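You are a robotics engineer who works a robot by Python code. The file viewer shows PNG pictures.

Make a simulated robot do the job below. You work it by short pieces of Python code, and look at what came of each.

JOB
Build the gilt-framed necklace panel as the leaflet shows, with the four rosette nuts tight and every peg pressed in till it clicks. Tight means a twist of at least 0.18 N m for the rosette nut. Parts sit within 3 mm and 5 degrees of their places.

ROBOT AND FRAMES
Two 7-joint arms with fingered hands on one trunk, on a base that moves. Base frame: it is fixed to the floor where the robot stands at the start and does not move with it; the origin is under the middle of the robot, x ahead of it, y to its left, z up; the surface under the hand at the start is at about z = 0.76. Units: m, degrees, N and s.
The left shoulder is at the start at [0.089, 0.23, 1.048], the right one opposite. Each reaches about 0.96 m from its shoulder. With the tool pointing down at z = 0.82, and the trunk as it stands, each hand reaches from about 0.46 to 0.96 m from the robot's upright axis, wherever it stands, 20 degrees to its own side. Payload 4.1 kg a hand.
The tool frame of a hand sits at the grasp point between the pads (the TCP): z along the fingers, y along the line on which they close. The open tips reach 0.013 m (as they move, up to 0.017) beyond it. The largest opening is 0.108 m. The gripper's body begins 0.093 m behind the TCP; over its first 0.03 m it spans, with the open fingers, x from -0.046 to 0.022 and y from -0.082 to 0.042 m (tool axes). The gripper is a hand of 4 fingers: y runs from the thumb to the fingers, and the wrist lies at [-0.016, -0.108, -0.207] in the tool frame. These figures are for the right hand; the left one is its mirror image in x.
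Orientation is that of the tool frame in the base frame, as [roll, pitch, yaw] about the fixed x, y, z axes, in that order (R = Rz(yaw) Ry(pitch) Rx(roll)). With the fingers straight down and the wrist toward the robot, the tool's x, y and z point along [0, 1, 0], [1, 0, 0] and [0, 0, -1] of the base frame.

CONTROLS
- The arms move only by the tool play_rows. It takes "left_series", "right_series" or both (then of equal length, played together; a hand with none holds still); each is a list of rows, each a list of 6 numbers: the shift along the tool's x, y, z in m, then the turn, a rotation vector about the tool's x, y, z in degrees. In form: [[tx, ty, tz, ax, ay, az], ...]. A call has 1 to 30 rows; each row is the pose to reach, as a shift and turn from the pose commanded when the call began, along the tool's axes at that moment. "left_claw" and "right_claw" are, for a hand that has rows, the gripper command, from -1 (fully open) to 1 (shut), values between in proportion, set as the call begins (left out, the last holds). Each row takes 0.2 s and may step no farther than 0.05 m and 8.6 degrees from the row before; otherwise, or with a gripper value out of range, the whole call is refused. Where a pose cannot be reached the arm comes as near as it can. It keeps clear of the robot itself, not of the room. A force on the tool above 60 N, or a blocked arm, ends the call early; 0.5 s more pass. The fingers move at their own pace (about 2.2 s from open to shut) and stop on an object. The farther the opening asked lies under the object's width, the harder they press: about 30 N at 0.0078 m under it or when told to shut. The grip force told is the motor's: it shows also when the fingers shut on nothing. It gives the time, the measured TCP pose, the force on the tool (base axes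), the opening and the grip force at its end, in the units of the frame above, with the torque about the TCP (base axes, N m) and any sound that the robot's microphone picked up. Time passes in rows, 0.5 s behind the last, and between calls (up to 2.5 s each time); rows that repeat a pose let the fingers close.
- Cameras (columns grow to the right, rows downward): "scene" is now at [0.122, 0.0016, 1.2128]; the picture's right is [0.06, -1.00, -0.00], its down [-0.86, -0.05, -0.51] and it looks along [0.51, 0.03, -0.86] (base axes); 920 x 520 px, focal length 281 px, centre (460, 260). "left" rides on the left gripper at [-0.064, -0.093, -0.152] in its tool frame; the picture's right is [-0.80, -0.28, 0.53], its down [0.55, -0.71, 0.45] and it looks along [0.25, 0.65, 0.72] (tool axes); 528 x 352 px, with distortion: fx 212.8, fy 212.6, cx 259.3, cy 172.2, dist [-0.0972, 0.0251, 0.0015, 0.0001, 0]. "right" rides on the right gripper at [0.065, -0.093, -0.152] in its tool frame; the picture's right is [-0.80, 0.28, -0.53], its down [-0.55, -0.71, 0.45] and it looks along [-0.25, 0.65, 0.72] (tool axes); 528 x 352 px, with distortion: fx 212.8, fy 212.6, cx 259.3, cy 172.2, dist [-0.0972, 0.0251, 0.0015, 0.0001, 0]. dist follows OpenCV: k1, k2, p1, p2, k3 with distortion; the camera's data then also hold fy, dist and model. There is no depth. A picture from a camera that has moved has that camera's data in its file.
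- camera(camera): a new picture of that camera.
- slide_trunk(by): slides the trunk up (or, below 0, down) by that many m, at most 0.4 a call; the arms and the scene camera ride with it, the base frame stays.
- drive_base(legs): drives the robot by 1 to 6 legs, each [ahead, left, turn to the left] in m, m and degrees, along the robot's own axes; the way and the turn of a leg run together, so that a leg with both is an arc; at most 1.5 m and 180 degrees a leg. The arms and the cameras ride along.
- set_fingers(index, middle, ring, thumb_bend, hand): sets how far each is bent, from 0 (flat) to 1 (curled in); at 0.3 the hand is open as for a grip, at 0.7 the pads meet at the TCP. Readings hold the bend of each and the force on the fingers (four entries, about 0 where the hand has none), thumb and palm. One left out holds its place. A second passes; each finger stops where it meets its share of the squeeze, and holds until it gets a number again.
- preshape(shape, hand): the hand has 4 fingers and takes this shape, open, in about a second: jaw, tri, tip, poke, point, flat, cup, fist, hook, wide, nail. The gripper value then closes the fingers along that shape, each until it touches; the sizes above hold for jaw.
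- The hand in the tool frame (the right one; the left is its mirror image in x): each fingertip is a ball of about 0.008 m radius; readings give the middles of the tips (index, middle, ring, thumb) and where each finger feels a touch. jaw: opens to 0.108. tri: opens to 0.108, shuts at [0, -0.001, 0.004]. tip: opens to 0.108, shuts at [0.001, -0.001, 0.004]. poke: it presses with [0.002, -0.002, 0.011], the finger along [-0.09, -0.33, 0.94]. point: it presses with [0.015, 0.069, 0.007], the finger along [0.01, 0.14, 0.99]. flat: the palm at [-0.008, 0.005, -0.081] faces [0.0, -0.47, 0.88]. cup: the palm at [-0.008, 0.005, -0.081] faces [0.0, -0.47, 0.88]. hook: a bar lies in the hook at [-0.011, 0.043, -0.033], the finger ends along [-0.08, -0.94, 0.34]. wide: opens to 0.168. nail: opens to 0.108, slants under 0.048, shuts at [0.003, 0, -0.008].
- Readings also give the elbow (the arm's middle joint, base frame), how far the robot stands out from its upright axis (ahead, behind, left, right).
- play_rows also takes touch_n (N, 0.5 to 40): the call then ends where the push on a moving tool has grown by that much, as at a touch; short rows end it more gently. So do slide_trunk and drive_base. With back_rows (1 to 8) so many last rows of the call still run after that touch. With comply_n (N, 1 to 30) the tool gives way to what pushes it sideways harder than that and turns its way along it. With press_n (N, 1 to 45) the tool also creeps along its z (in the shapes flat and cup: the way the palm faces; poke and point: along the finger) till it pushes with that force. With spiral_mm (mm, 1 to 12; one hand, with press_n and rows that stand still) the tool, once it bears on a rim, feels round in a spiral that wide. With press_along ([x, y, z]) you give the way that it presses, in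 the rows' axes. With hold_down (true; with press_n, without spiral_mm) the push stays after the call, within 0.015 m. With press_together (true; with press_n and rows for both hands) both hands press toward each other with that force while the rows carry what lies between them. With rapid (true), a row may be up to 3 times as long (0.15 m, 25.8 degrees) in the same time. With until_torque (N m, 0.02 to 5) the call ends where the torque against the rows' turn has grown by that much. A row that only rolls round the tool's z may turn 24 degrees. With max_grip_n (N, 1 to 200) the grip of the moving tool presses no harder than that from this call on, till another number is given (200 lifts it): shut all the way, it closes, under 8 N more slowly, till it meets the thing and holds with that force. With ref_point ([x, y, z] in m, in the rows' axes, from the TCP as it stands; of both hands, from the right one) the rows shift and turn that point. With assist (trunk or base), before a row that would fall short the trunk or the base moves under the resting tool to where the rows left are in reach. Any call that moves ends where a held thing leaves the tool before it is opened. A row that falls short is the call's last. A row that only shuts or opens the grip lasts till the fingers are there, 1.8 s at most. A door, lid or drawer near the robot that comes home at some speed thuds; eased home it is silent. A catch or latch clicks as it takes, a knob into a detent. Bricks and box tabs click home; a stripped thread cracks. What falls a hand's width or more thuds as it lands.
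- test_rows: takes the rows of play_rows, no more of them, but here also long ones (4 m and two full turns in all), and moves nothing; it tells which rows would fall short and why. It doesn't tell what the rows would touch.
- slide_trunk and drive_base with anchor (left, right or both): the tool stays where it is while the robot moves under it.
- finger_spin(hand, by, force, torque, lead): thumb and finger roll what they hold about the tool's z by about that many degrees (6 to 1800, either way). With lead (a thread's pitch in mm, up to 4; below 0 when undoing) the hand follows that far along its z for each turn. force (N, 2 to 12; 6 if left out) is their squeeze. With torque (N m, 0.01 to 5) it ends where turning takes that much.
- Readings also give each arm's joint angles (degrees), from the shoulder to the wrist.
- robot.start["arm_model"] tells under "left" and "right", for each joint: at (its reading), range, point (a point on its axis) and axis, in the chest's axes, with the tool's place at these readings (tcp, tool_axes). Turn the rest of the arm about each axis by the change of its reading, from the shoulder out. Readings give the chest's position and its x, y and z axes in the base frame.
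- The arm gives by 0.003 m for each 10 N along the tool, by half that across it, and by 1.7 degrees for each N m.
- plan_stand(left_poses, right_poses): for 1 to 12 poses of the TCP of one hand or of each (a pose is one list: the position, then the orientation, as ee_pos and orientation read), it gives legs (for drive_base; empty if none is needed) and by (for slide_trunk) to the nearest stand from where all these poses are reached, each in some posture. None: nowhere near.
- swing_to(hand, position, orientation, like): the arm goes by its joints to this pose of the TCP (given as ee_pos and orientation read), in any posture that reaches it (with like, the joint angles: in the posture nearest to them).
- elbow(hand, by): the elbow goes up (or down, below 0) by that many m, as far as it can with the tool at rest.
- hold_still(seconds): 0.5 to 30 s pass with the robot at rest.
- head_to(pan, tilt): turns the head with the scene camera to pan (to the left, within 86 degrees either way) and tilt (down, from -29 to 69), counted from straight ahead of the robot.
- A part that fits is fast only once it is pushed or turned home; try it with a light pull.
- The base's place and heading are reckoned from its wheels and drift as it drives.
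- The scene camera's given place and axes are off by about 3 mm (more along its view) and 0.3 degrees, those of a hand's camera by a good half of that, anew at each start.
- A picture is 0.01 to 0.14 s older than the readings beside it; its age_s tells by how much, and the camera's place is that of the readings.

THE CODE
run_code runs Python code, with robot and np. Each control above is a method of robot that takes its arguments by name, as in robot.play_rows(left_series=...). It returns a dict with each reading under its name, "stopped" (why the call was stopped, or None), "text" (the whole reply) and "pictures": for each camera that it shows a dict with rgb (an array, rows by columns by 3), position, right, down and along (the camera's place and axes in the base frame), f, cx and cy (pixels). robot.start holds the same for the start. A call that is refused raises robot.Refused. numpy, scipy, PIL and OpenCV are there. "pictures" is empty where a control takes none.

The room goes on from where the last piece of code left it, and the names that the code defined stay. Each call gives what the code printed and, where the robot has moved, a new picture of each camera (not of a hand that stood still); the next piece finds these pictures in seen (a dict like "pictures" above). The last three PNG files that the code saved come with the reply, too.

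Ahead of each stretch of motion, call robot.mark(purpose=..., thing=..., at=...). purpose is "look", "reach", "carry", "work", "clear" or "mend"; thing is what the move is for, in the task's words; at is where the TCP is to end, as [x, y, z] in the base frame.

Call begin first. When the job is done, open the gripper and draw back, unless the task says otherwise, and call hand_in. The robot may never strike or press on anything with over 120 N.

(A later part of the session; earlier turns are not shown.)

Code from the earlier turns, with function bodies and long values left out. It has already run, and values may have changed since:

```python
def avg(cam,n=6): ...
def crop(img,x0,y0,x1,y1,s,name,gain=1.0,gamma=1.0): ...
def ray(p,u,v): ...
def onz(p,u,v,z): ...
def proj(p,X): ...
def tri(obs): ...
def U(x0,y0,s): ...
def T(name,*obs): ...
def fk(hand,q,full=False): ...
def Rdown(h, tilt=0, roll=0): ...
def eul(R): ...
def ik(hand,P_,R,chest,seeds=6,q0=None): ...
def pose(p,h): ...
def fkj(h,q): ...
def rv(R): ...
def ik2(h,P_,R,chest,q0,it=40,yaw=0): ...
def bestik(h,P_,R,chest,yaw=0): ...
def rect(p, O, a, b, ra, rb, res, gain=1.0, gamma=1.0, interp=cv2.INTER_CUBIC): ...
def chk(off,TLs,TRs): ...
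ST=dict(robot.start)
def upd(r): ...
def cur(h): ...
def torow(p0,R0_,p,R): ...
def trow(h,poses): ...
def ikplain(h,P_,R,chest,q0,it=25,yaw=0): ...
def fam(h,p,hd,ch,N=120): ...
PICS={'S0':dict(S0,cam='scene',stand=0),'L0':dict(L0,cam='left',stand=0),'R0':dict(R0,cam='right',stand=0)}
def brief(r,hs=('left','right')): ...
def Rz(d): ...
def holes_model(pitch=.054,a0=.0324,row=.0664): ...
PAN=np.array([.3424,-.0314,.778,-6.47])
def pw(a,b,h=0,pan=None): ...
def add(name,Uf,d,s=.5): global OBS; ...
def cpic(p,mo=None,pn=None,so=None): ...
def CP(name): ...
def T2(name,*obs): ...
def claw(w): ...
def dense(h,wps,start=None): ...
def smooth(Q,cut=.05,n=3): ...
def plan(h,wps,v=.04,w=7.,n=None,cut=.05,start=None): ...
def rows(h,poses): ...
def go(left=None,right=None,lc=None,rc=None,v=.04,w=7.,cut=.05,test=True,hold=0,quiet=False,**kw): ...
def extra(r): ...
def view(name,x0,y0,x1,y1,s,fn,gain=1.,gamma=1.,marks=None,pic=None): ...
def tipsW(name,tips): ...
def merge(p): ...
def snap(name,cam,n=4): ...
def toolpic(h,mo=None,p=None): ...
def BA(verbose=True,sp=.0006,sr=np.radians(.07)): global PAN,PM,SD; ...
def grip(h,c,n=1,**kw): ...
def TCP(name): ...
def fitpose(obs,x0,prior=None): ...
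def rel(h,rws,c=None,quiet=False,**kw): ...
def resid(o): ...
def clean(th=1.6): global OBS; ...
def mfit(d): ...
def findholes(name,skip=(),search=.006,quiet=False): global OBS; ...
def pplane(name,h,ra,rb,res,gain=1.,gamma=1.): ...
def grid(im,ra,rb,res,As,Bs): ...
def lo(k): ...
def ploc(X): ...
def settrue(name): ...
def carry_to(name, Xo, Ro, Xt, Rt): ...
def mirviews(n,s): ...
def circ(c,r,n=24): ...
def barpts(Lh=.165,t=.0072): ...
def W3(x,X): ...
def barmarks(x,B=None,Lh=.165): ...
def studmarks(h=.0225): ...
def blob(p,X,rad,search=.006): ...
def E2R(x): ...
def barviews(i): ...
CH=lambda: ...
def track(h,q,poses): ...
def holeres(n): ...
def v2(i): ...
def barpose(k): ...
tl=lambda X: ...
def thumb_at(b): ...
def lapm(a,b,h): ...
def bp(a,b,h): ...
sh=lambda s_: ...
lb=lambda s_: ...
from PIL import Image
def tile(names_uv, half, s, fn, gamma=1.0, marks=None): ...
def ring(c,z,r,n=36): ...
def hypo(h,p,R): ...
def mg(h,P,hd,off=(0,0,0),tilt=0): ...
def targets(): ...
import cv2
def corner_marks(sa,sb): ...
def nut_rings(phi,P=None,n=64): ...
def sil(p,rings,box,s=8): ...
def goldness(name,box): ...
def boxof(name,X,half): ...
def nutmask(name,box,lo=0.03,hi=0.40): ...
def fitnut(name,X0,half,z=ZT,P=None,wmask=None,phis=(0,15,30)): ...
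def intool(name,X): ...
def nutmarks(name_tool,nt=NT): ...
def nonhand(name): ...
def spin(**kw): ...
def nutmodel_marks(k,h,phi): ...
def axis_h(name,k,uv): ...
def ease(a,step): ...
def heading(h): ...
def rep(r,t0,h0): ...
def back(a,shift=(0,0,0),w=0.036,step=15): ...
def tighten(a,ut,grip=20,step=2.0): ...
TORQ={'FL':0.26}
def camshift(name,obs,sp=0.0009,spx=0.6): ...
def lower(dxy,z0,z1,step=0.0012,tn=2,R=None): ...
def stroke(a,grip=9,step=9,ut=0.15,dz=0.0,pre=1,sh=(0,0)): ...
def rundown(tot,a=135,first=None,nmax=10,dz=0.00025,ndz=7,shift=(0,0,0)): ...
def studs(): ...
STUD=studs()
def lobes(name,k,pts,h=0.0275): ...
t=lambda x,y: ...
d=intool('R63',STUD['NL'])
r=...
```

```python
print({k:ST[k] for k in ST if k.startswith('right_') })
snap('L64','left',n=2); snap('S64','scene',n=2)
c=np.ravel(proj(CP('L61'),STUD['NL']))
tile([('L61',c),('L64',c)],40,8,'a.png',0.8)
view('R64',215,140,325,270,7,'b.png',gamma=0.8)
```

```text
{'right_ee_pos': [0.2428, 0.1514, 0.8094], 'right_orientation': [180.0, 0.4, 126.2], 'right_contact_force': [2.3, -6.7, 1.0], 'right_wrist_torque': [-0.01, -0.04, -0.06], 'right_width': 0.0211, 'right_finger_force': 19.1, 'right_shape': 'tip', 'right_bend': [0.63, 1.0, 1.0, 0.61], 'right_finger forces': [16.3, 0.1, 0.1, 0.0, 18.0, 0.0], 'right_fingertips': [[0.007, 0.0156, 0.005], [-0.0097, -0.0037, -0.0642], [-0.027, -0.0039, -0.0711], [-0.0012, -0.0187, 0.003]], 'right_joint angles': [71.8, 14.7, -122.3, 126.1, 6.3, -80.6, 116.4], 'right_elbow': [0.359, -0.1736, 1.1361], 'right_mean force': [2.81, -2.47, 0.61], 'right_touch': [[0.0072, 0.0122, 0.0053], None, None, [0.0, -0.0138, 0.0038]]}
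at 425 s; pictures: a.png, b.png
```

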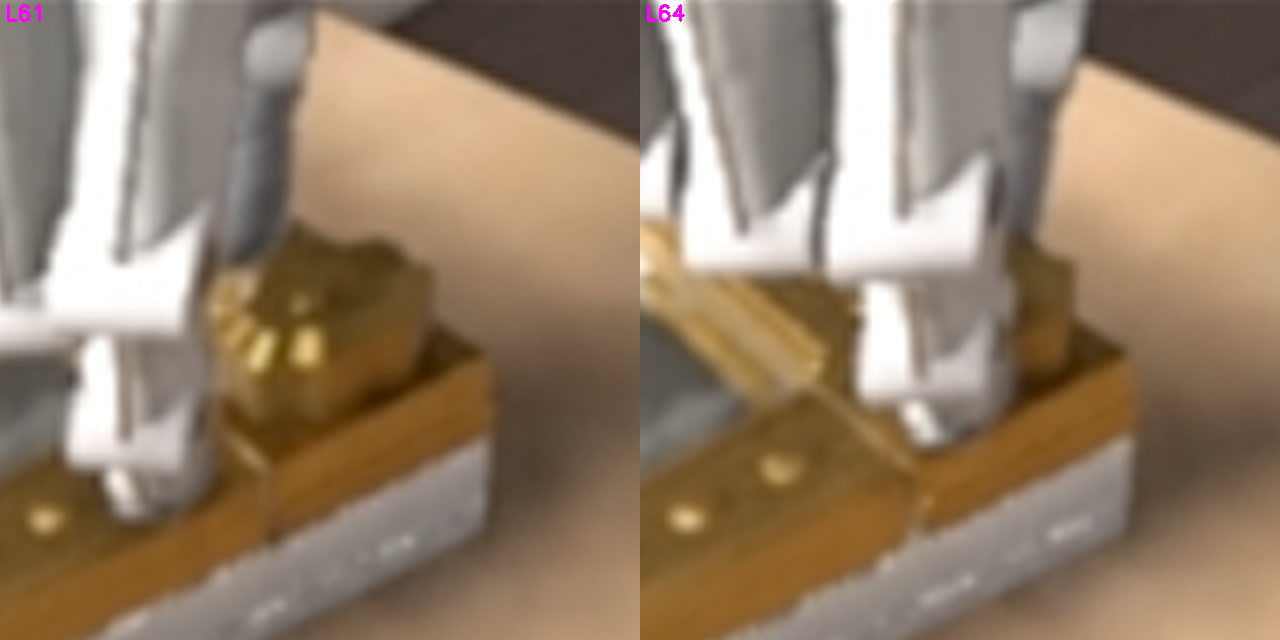

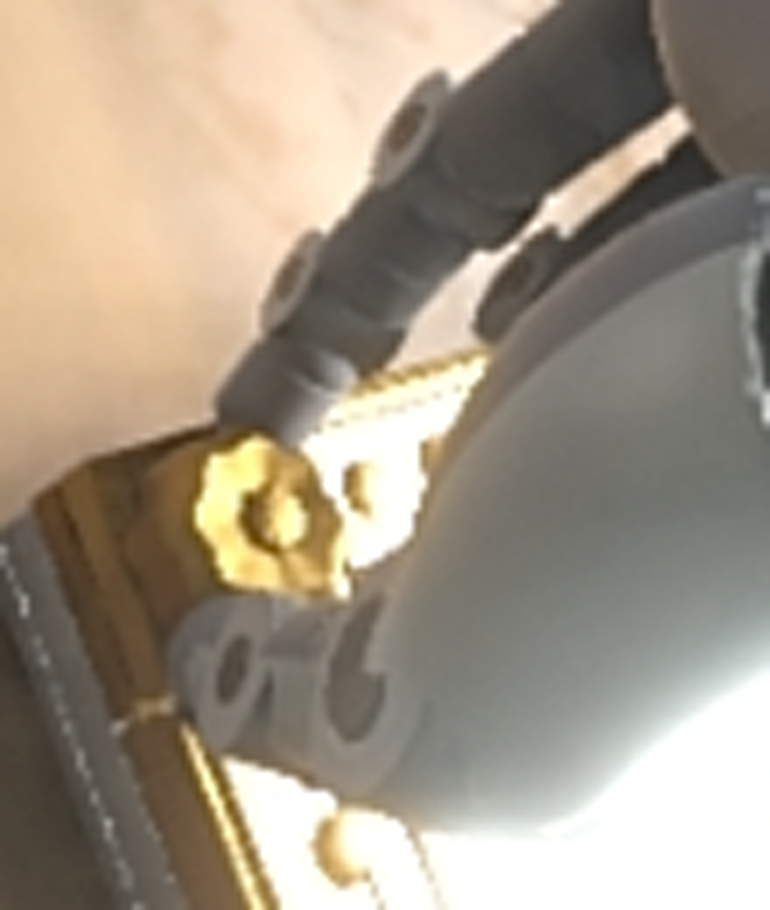

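```python
def turn(a,step=1.5,sh=(0,0,0),**kw):
    n=max(1,int(round(abs(a)/step)))
    t0=ST['time_s']; h0=heading('right')
    r=robot.play_rows(right_series=[[sh[0]*(i+1)/n,sh[1]*(i+1)/n,sh[2]*(i+1)/n,0,0,a*(i+1)/n] for i in range(n)],**kw); upd(r); rep(r,t0,h0)
    print('   tips',r['right_fingertips'][0],r['right_fingertips'][1],r['right_fingertips'][3],'F_tool',np.round(cur('right')[1].T@np.array(r['right_contact_force']),1)); return r
r=turn(6)
snap('R65','right',n=2)
tile([('R64',(250,218)),('R65',(250,218))],26,12,'a.png',0.8)
```

```text
dt 1.3 hd 36.2->30.8 p [0.2414, 0.1533, 0.8101] o [179.9, 0.2] F [-0.5, -0.2, -0.8] T [0.0, -0.01, 0.2] w 0.0195 [17.2, 0.0, 0.0, 0.0, 18.3, 0.0] q [71.0, 14.0, -121.0, 127.0, 8.0, -86.0, 120.0]
   touch [[-0.0002, 0.0117, 0.0041], None, None, [0.0, -0.014, 0.0024]] | None []
   tips [0.0003, 0.0171, 0.0042] [-0.0084, -0.0028, -0.0631] [-0.0012, -0.0187, 0.003] F_tool [ 0.1 -0.5  0.8]
at 426 s; pictures: scene, right, a.png
```

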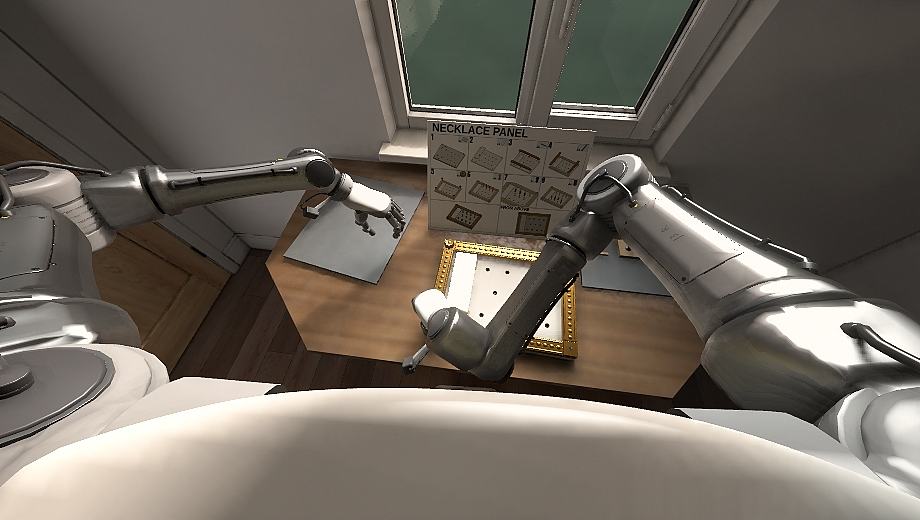

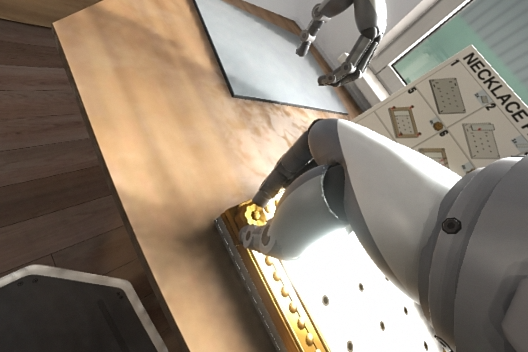

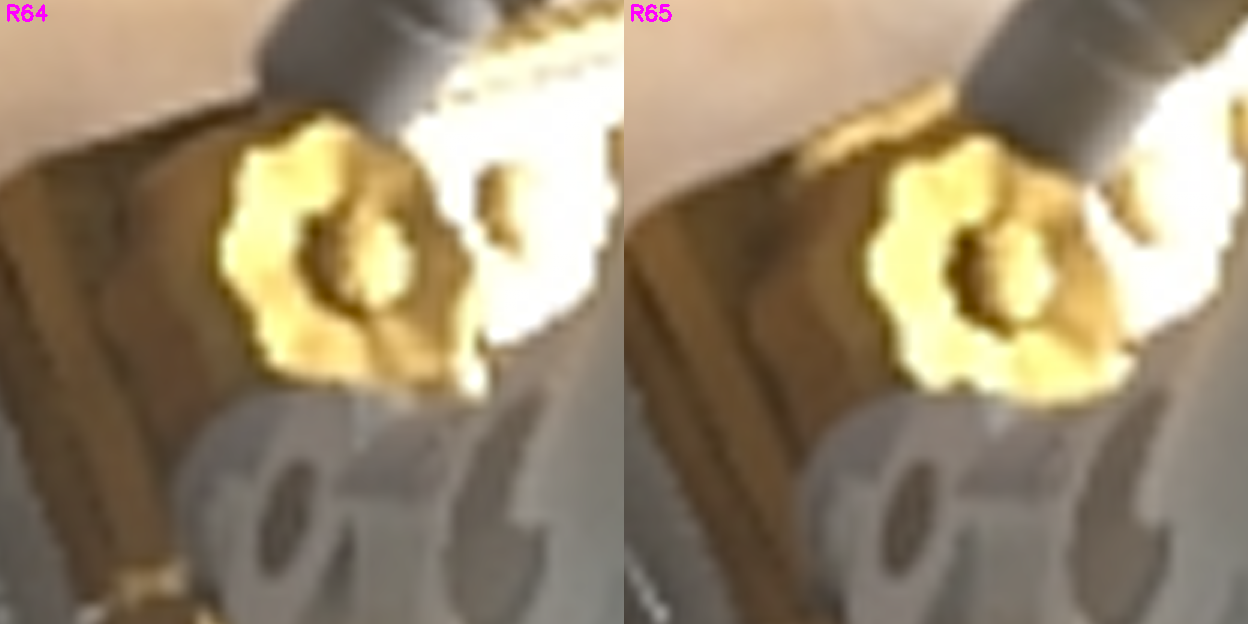

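```python
r=turn(3)
snap('R66','right',n=2)
tile([('R65',(250,218)),('R66',(250,218))],26,12,'a.png',0.8)
```

```text
dt 0.9 hd 30.8->27.9 p [0.2413, 0.1533, 0.8101] o [-179.8, 0.1] F [0.7, 0.7, -0.2] T [0.02, -0.02, 0.21] w 0.0199 [18.8, 0.0, 0.1, 0.1, 18.1, 0.0] q [70.0, 13.0, -120.0, 127.0, 10.0, -88.0, 121.0]
   touch [[0.0008, 0.0123, 0.0045], None, None, [0.0003, -0.0144, 0.003]] | None []
   tips [0.0003, 0.0171, 0.0042] [-0.0084, -0.0028, -0.0631] [-0.0012, -0.0187, 0.003] F_tool [0.3 0.9 0.2]
at 427 s; pictures: scene, a.png
```

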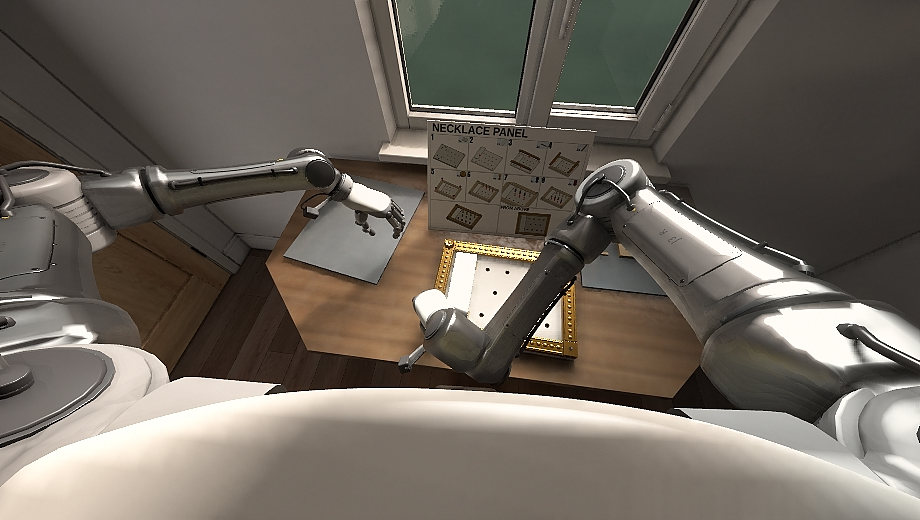

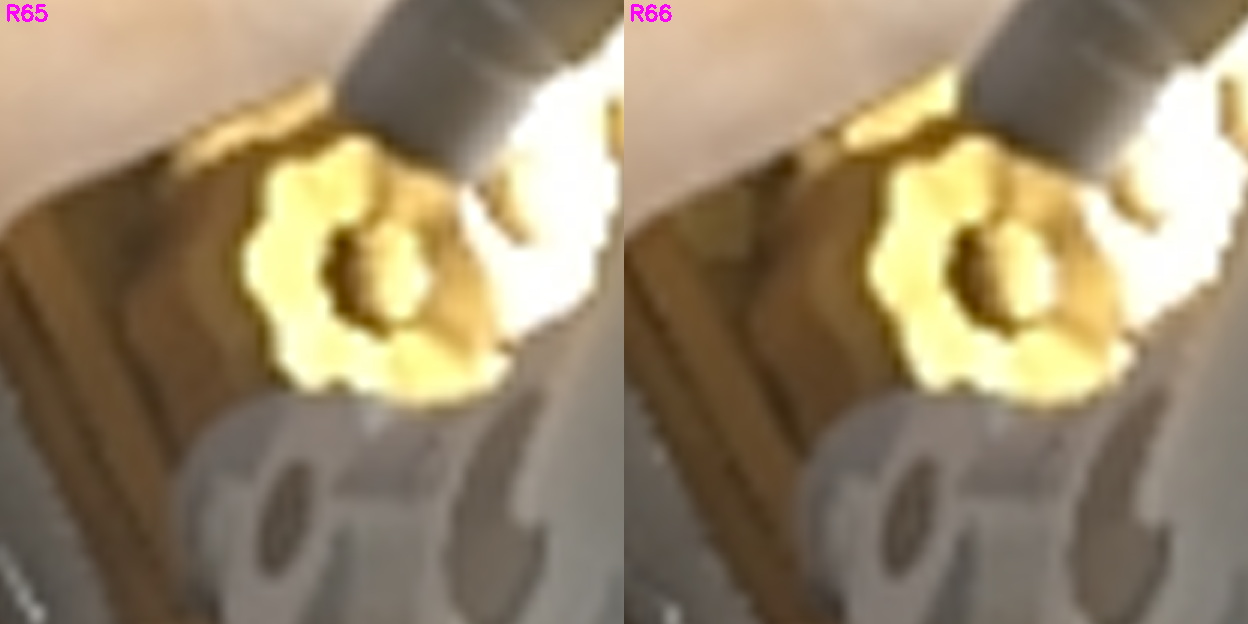

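```python
r=turn(7,step=1.75)
```

```text
dt 1.3 hd 27.9->21.3 p [0.2413, 0.1534, 0.8103] o [-180.0, 0.2] F [1.2, 0.3, 0.0] T [0.02, -0.04, 0.29] w 0.0199 [20.6, 0.0, 0.0, 0.0, 20.1, 0.0] q [67.0, 12.0, -118.0, 126.0, 12.0, -94.0, 124.0]
   touch [[-0.0004, 0.0129, 0.0041], None, None, [0.002, -0.0141, 0.003]] | None []
   tips [0.0003, 0.0171, 0.0042] [-0.0084, -0.0028, -0.0631] [-0.0012, -0.0187, 0.003] F_tool [-0.2  1.2  0. ]
at 428 s; pictures: scene, right
```

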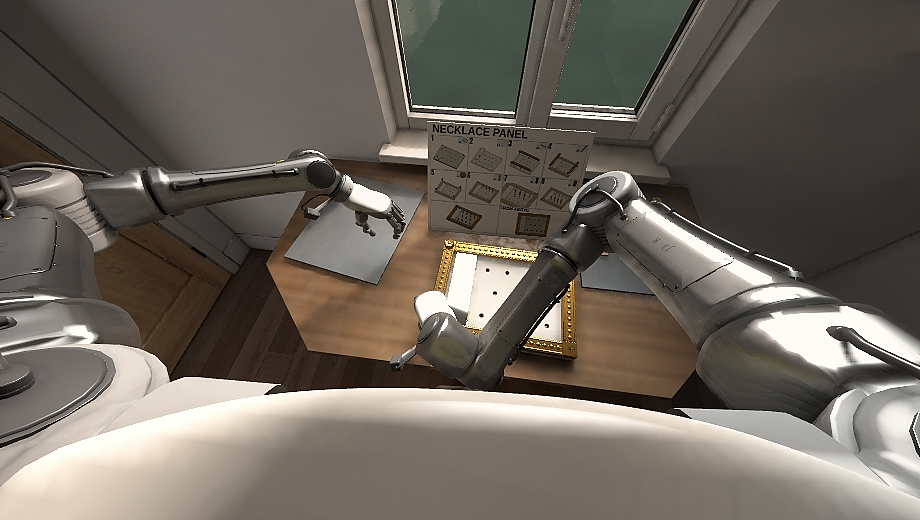

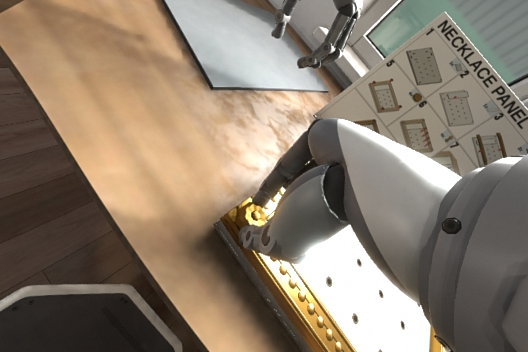

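```python
TORQ['NL']=0.29
p0,R0=cur('right')
robot.mark(purpose="clear", thing="second rosette nut", at=np.round(p0+[0,0,0.025],4).tolist())
r=rel('right',[[0]*6,[0,0,-0.012,0,0,0],[0,0,-0.026,0,0,0]],c=claw(0.040),quiet=True)
R=Rdown(3); P=np.array([STUD['FL'][0],STUD['FL'][1],0.810])-R@np.array([-0.0003,-0.0005,0])
robot.mark(purpose="reach", thing="first rosette nut, to check it is still tight", at=np.round(P,4).tolist())
r=go(right=[((0.33,0.142,0.845),12),(P+[-0.003,0,0.03],R),(P,R)],v=0.035,cut=0.02)
snap('R67','right',n=3); snap('L67','left',n=2); snap('S67','scene',n=2)
for n in ('R67','L67','S67'): findholes(n,quiet=True)
BA(False); print(PAN); STUD=studs()
for n in ('R67','L67','S67'): holeres(n)
print(TCP('R67')[0],intool('R67',STUD['FL']))
tile([('R67',(250,218)),('R51',(250,218))],26,12,'a.png',0.8,marks=[([STUD['FL']+[0,0,0.006]],(255,0,0))])
```

```text
t=432.8 stopped=None
 right: p=[0.4783, 0.1247, 0.8111] o=[-179.9, 0.3, 92.8] F=[-0.7, 1.0, 0.1] T=[-0.05, 0.02, -0.01] w=0.0396 g=0.1 q=[71.9, 21.5, -105.5, 102.2, 26.1, -74.0, 116.3]
  >> right joints allow a turn about the tool's z of: [90.0, -360.0]
[ 0.3402 -0.0234  0.7807 -6.4201]
R67 1 [-0.02  0.02]
L67 11 [ 0. -0.]
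S67 10 [ 0. -0.]
[0.4778 0.1244 0.8112] [ 0.0019 -0.0009  0.0075]
at 433 s; pictures: scene, right, a.png
```

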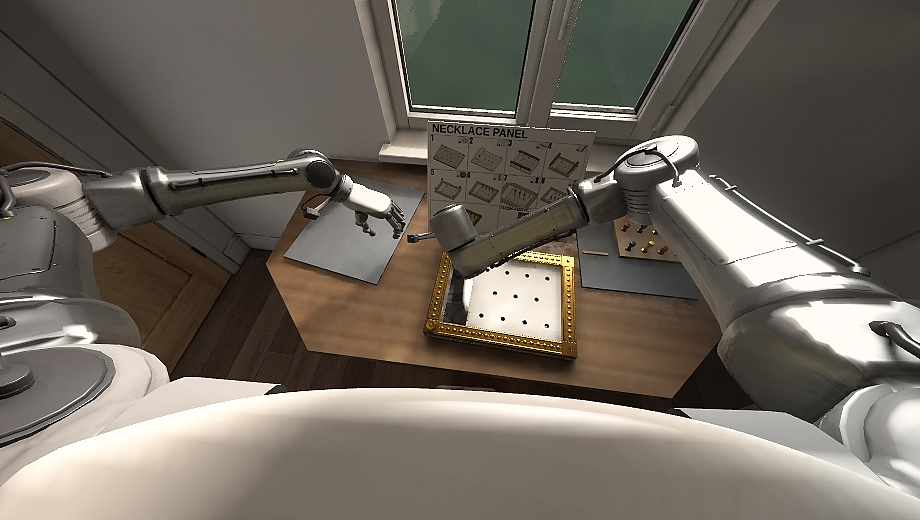

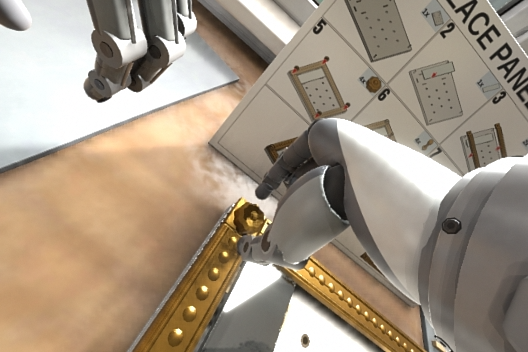

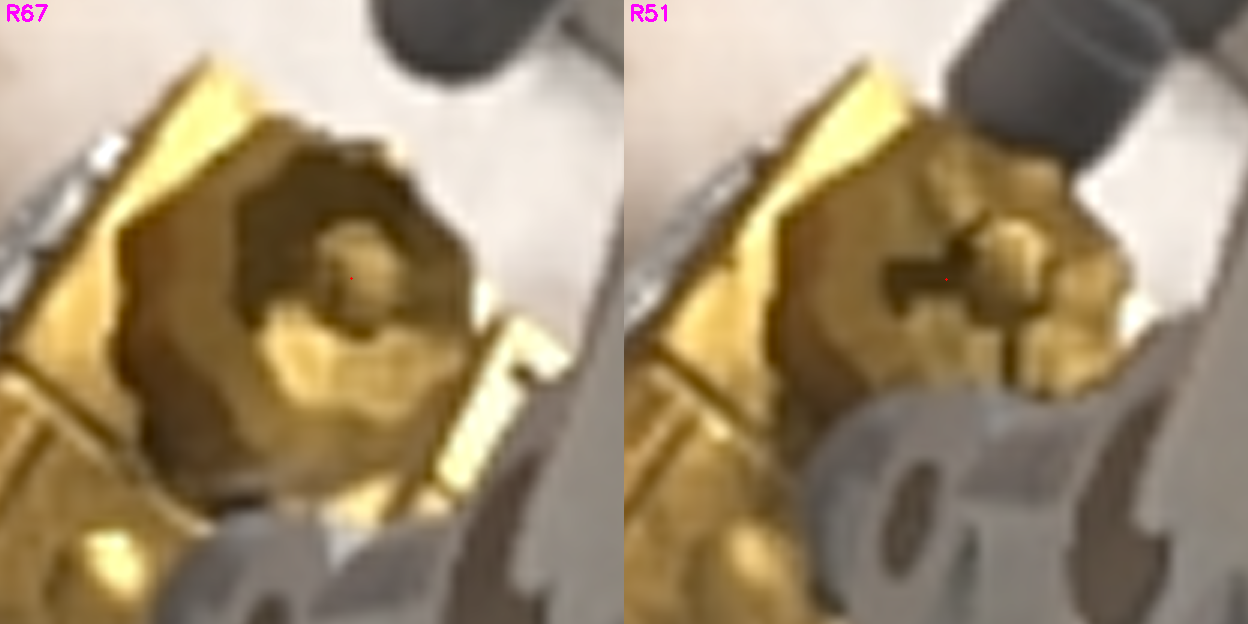

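```python
robot.mark(purpose="work", thing="check the first rosette nut's twist", at=[0.477,0.126,0.810])
t0=ST['time_s']
r=robot.play_rows(right_series=[[0.0018,-0.0004,0.0011,0,0,0]]*3,right_claw=0.85,max_grip_n=9); upd(r); rep(r,t0,3); print(r['right_fingertips'][0])
if np.linalg.norm(r['right_contact_force'])<4:
    t0=ST['time_s']
    r=robot.play_rows(right_series=[[0]*6]*2+[[0,0,0,0,0,x] for x in (1.5,3,4.5,6)],right_claw=1.0,max_grip_n=19); upd(r); rep(r,t0,3); print(r['right_fingertips'][0])
snap('R68','right',n=2)
tile([('R67',(250,218)),('R68',(250,218))],26,12,'a.png',0.8)
```

```text
dt 1.8 hd 3.0->3.0 p [0.4774, 0.127, 0.8098] o [-179.9, 0.1] F [-0.7, -1.9, 0.4] T [-0.02, -0.03, 0.05] w 0.0247 [6.3, 0.0, 0.0, 0.0, 8.0, 0.0] q [72.0, 21.0, -106.0, 102.0, 26.0, -74.0, 116.0]
   touch [[-0.0008, 0.0132, 0.0043], None, None, [-0.0002, -0.0148, 0.003]] | None []
[0.0007, 0.0177, 0.0033]
dt 1.7 hd 3.0->-3.1 p [0.4774, 0.1286, 0.8102] o [-180.0, -0.4] F [-0.8, 2.7, 0.6] T [0.01, -0.01, 0.02] w 0.0225 [16.7, 0.0, 0.1, 0.0, 16.2, 0.1] q [71.0, 20.0, -104.0, 101.0, 28.0, -78.0, 120.0]
   touch [[-0.0013, 0.0132, 0.004], None, None, [-0.0025, -0.0135, 0.003]] | None []
[0.0007, 0.0177, 0.0033]
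at 436 s; pictures: scene, right, a.png
```

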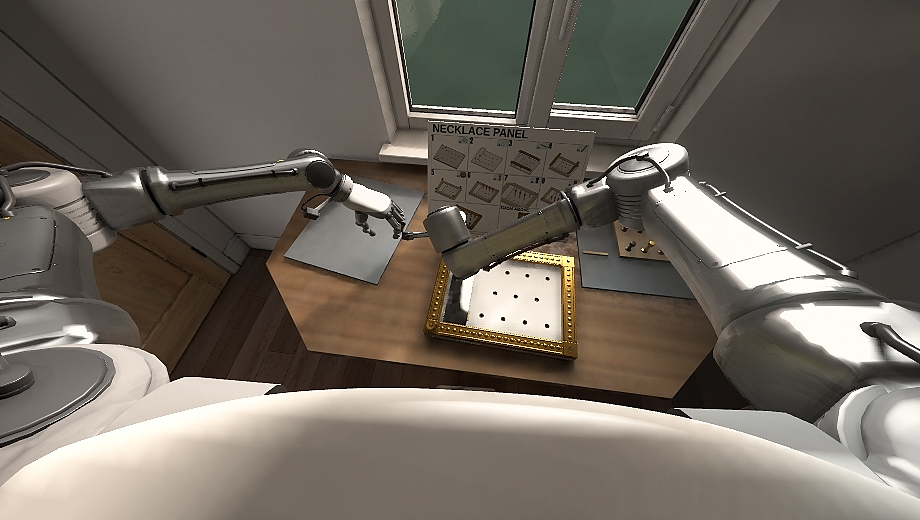

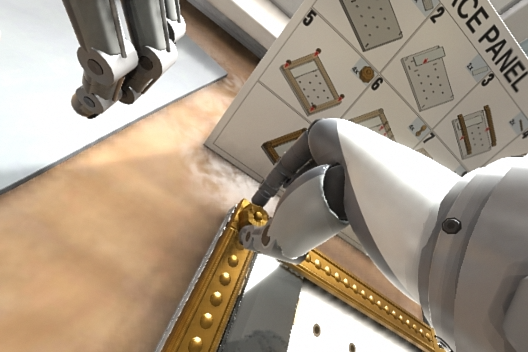

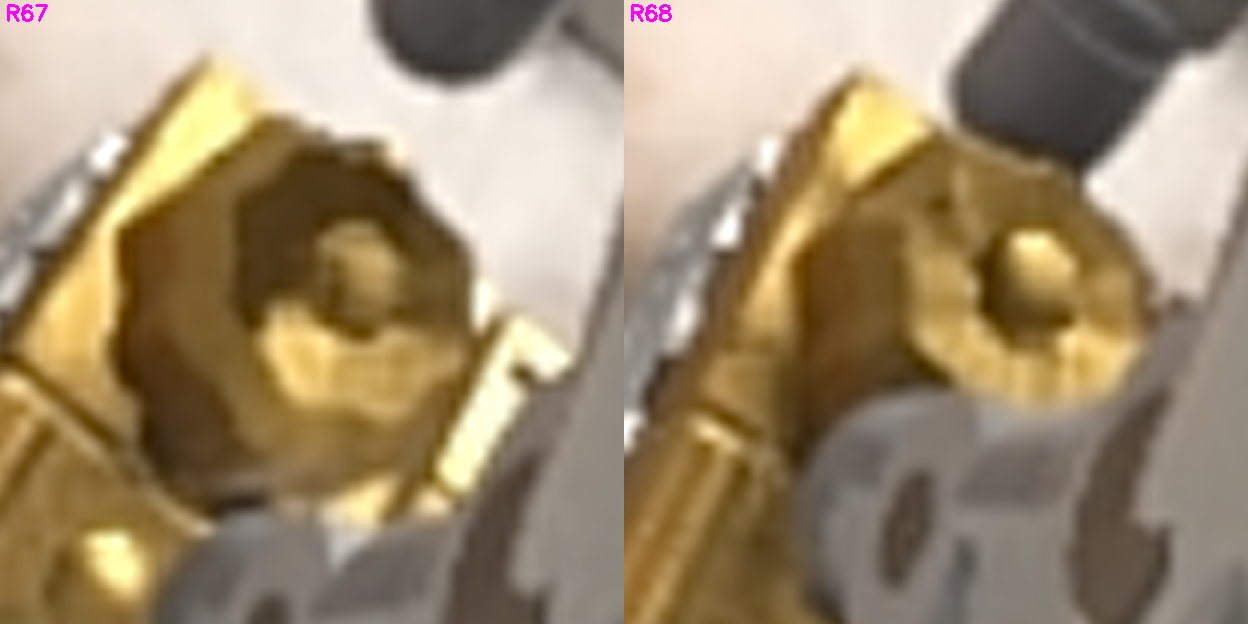

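```python
r=turn(6)
snap('R69','right',n=2)
tile([('R68',(250,218)),('R69',(250,218))],26,12,'a.png',0.8)
```

```text
dt 1.3 hd -3.1->-9.0 p [0.4776, 0.1307, 0.8099] o [-179.8, -0.4] F [-0.8, 4.5, -0.4] T [0.0, 0.0, 0.06] w 0.0222 [17.0, 0.1, 0.0, 0.1, 15.7, 0.1] q [70.0, 18.0, -102.0, 100.0, 30.0, -83.0, 124.0]
   touch [[-0.0006, 0.0137, 0.0042], None, None, [-0.0012, -0.0124, 0.0027]] | None []
   tips [0.001, 0.0177, 0.0029] [-0.0091, -0.0034, -0.0638] [-0.0006, -0.0195, 0.003] F_tool [ 4.3 -1.5  0.4]
at 438 s; pictures: scene, right, a.png
```

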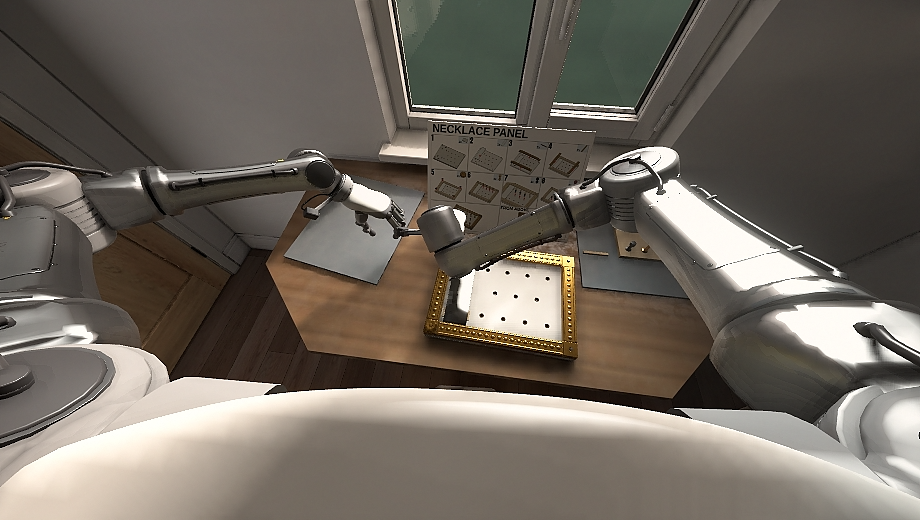

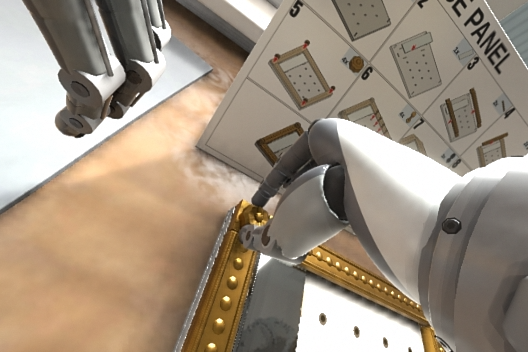

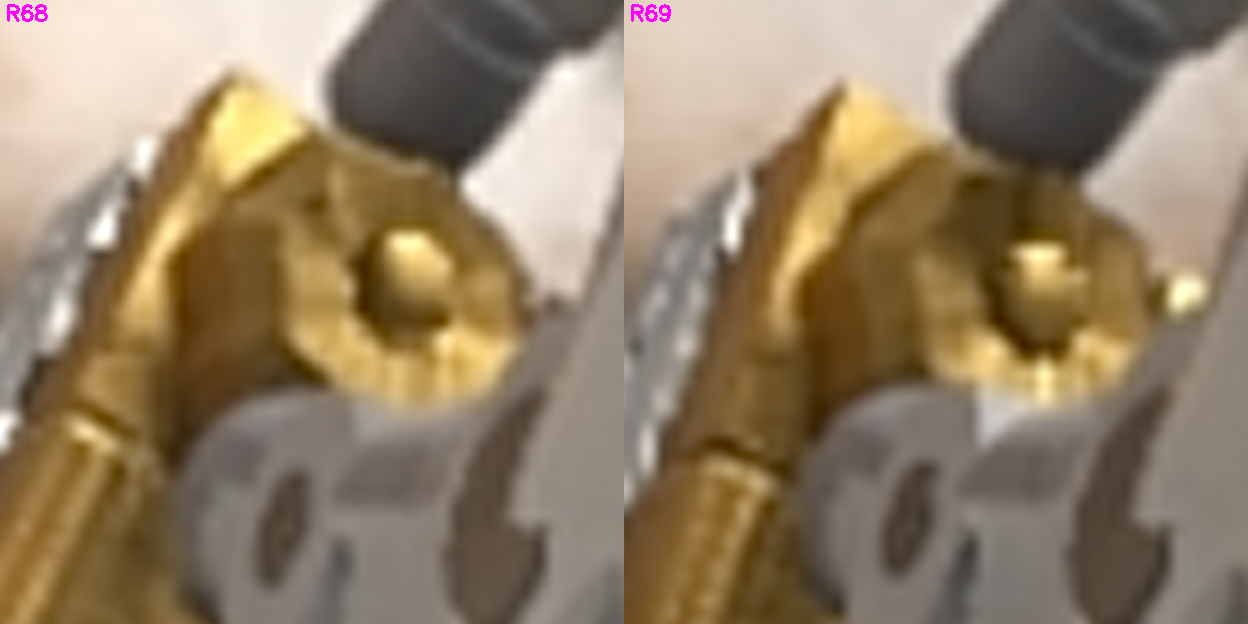

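```python
t=lambda x,y:(224+x/12,192+y/12)
print(lobes('R67','FL',[t(118,235),t(110,355),t(150,470)],h=0.0165), lobes('R67','FL',[t(275,118),t(378,143),t(468,255),t(465,370)],h=0.024))
findholes('R69',quiet=True); snap('L69','left',n=2); findholes('L69',quiet=True); BA(False); print(PAN); holeres('R69'); holeres('L69'); print(TCP('R69')[0],intool('R69',STUD['FL']))
tile([('R67',(250,218)),('R69',(250,218))],26,12,'a.png',0.8,marks=nutmodel_marks('FL',0.016,3))
```

```text
[(3.1, 14.1), (42.3, 14.2), (31.0, 16.1)] [(38.8, 14.4), (1.4, 14.8), (1.6, 15.1), (8.6, 13.8)]
[ 0.3403 -0.0234  0.7807 -6.404 ]
R69 3 [0.   0.01]
L69 11 [-0. -0.]
[0.4773 0.1296 0.8105] [-0.0034  0.0001  0.0068]
at 438 s; pictures: a.png
```

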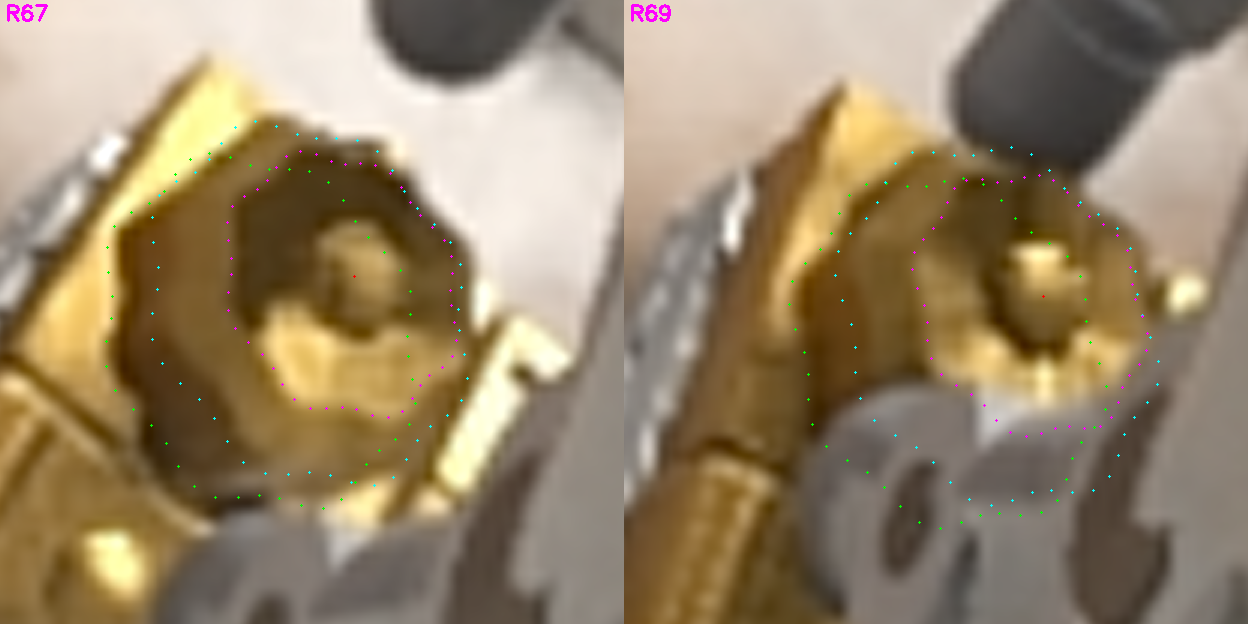

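```python
r=back(29,w=0.036,step=12)
snap('R70','right',n=2); findholes('R70',quiet=True); BA(False); holeres('R70'); d=intool('R70',STUD['FL']); print(TCP('R70')[0],d)
tile([('R70',(250,218)),('R51',(250,218))],26,12,'a.png',0.8)
```

```text
dt 4.1 hd -9.0->19.8 p [0.4769, 0.127, 0.8091] o [-179.8, -0.3] F [-0.2, -0.1, -0.4] T [0.02, 0.01, 0.01] w 0.0379 [0.0, 0.0, 0.0, 0.0, 0.0, 0.0] q [73.0, 25.0, -108.0, 103.0, 21.0, -60.0, 106.0]
   touch None | None []
R70 0 
[0.4766 0.1269 0.8099] [-0.0007 -0.      0.0062]
at 442 s; pictures: scene, right, a.png
```

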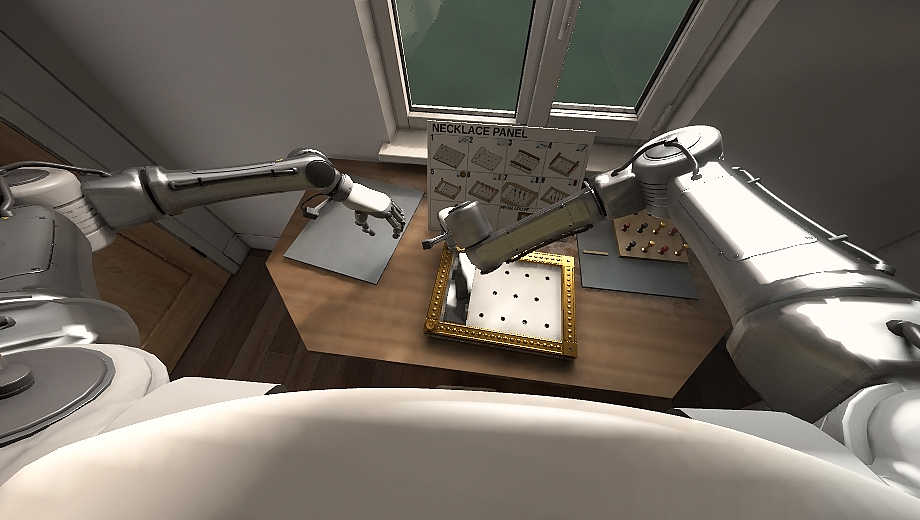

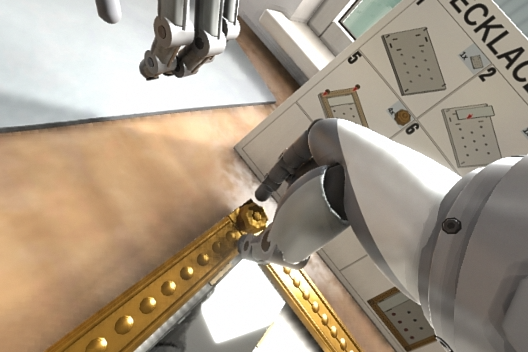

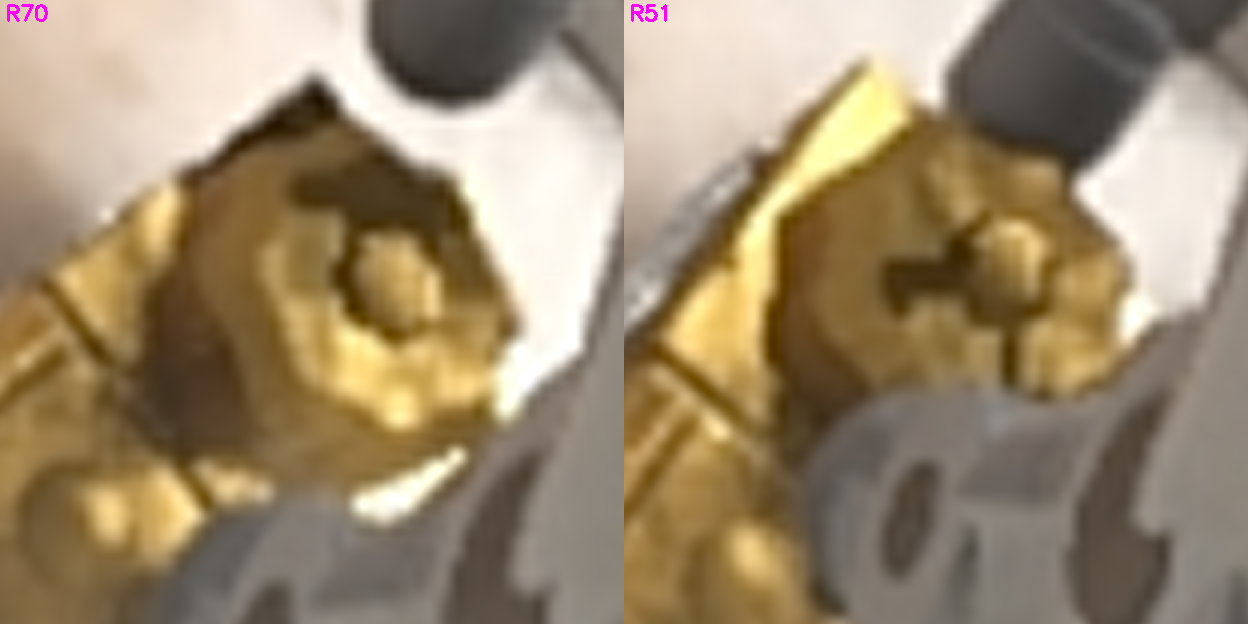

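```python
t0=ST['time_s']
r=robot.play_rows(right_series=[[0]*6]*3+[[0,0,0,0,0,x] for x in (1.6,3.2,4.8,6.4,8)],right_claw=1.0,max_grip_n=22); upd(r); rep(r,t0,19.8); print(r['right_fingertips'][0])
snap('R71','right',n=2)
tile([('R70',(250,218)),('R71',(250,218))],26,12,'a.png',0.8)
```

```text
dt 2.7 hd 19.8->12.1 p [0.4774, 0.1269, 0.8091] o [-180.0, 0.0] F [0.6, -0.8, 0.1] T [0.02, -0.01, 0.21] w 0.0196 [21.1, 0.1, 0.0, 0.0, 21.5, 0.1] q [72.0, 23.0, -107.0, 103.0, 23.0, -67.0, 111.0]
   touch [[0.002, 0.0124, 0.0042], None, None, [-0.0001, -0.014, 0.0025]] | None []
[0.002, 0.0154, 0.0032]
at 444 s; pictures: scene, right, a.png
```

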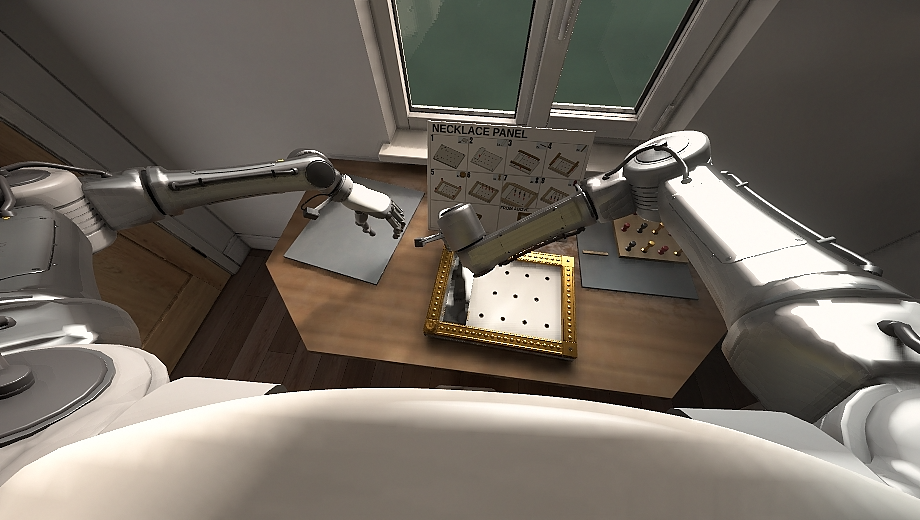

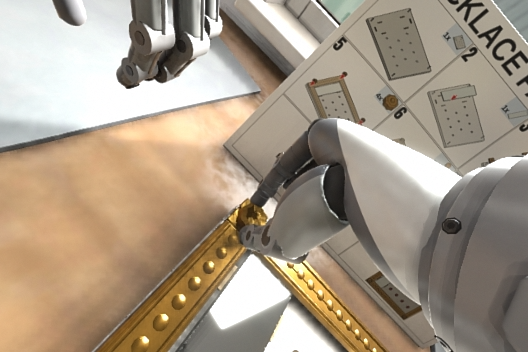

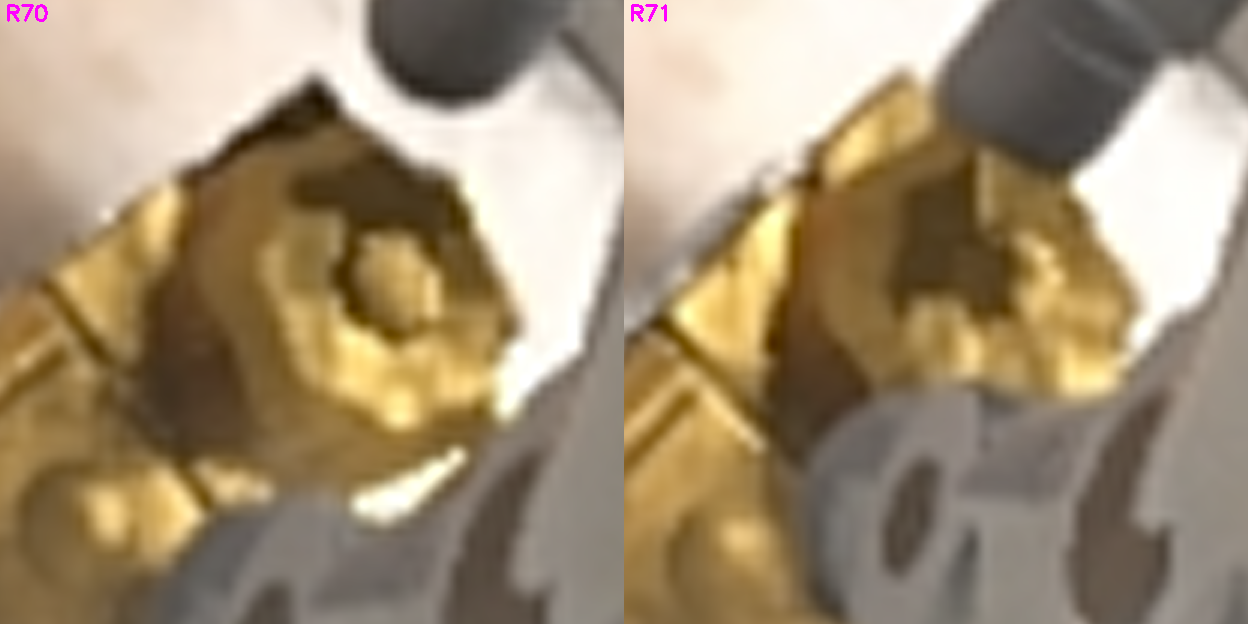

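```python
r=turn(3.2,step=1.6)
```

```text
dt 0.8 hd 12.1->9.4 p [0.4772, 0.127, 0.8091] o [179.8, -0.1] F [0.1, -0.1, 0.3] T [0.01, -0.03, 0.27] w 0.0196 [22.2, 0.0, 0.1, 0.1, 22.4, 0.0] q [72.0, 23.0, -106.0, 103.0, 24.0, -69.0, 112.0]
   touch [[0.0013, 0.0121, 0.0039], None, None, [-0.0002, -0.0142, 0.0027]] | None []
   tips [0.002, 0.0154, 0.0032] [-0.009, -0.0027, -0.064] [-0.0009, -0.0195, 0.0034] F_tool [-0.1  0.1 -0.3]
at 445 s; pictures: scene
```

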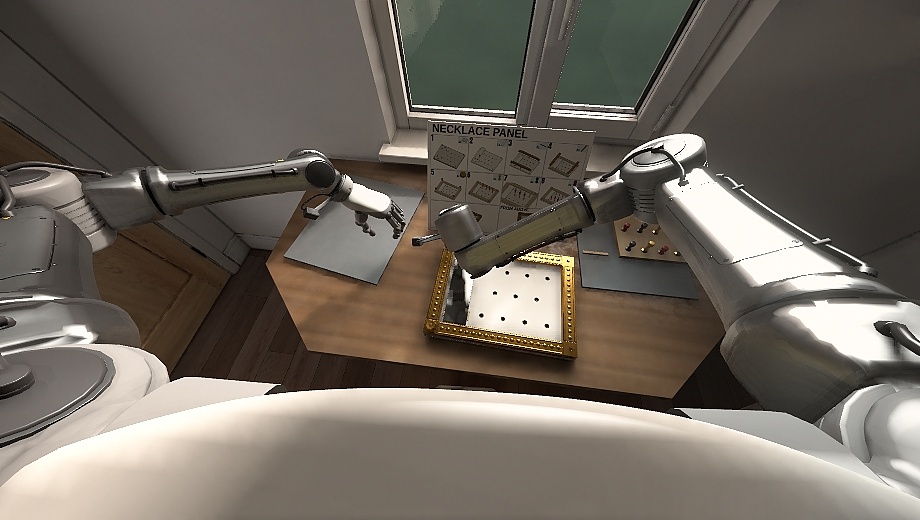

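```python
TORQ['FL']=0.27
pS=CP('S67')
cs=[onz(pS,*uv,0.76) for uv in [(308,351),(672,397),(738,314),(266,265),(321,158),(688,187)]]
print(np.round(cs,3))
im=np.asarray(PICS['S38']['rgb'],np.float32); im=(255*(im/255)**0.5).astype(np.uint8)
im=cv2.resize(im,None,fx=2.2,fy=2.2,interpolation=cv2.INTER_CUBIC).copy()
cen=np.mean(cs,0)
for c_ in cs[:2]:
    for ins in (0.06,0.15):
        X=c_+(cen-c_)/np.linalg.norm(cen-c_)*ins
        for z in np.linspace(0,0.7,15):
            uv=np.ravel(proj(CP('S38'),np.array([X[0],X[1],z])))*2.2; cv2.circle(im,tuple(int(a) for a in uv),2,(0,255,0),-1)
Image.fromarray(im[500:1000,450:1800]).save('a.png')
pL,RL=cur('left')
print(robot.test_rows(left_series=rows('left',[(pL+np.array([-0.034,0.252,0])*f,RL) for f in (0.25,0.5,0.75,1)]))['text'][:200])
```

```text
[[ 0.174  0.448  0.76 ]
 [ 0.12  -0.398  0.76 ]
 [ 0.326 -0.631  0.76 ]
 [ 0.405  0.649  0.76 ]
 [ 0.864  0.633  0.76 ]
 [ 0.78  -0.665  0.76 ]]
every row is in reach
left fingertips at the last pose, as now bent (base frame): [[0.431, 0.52, 0.846], [0.449, 0.521, 0.846], [0.467, 0.521, 0.85], [0.437, 0.582, 0.847]]
at 445 s; pictures: scene, a.png
```

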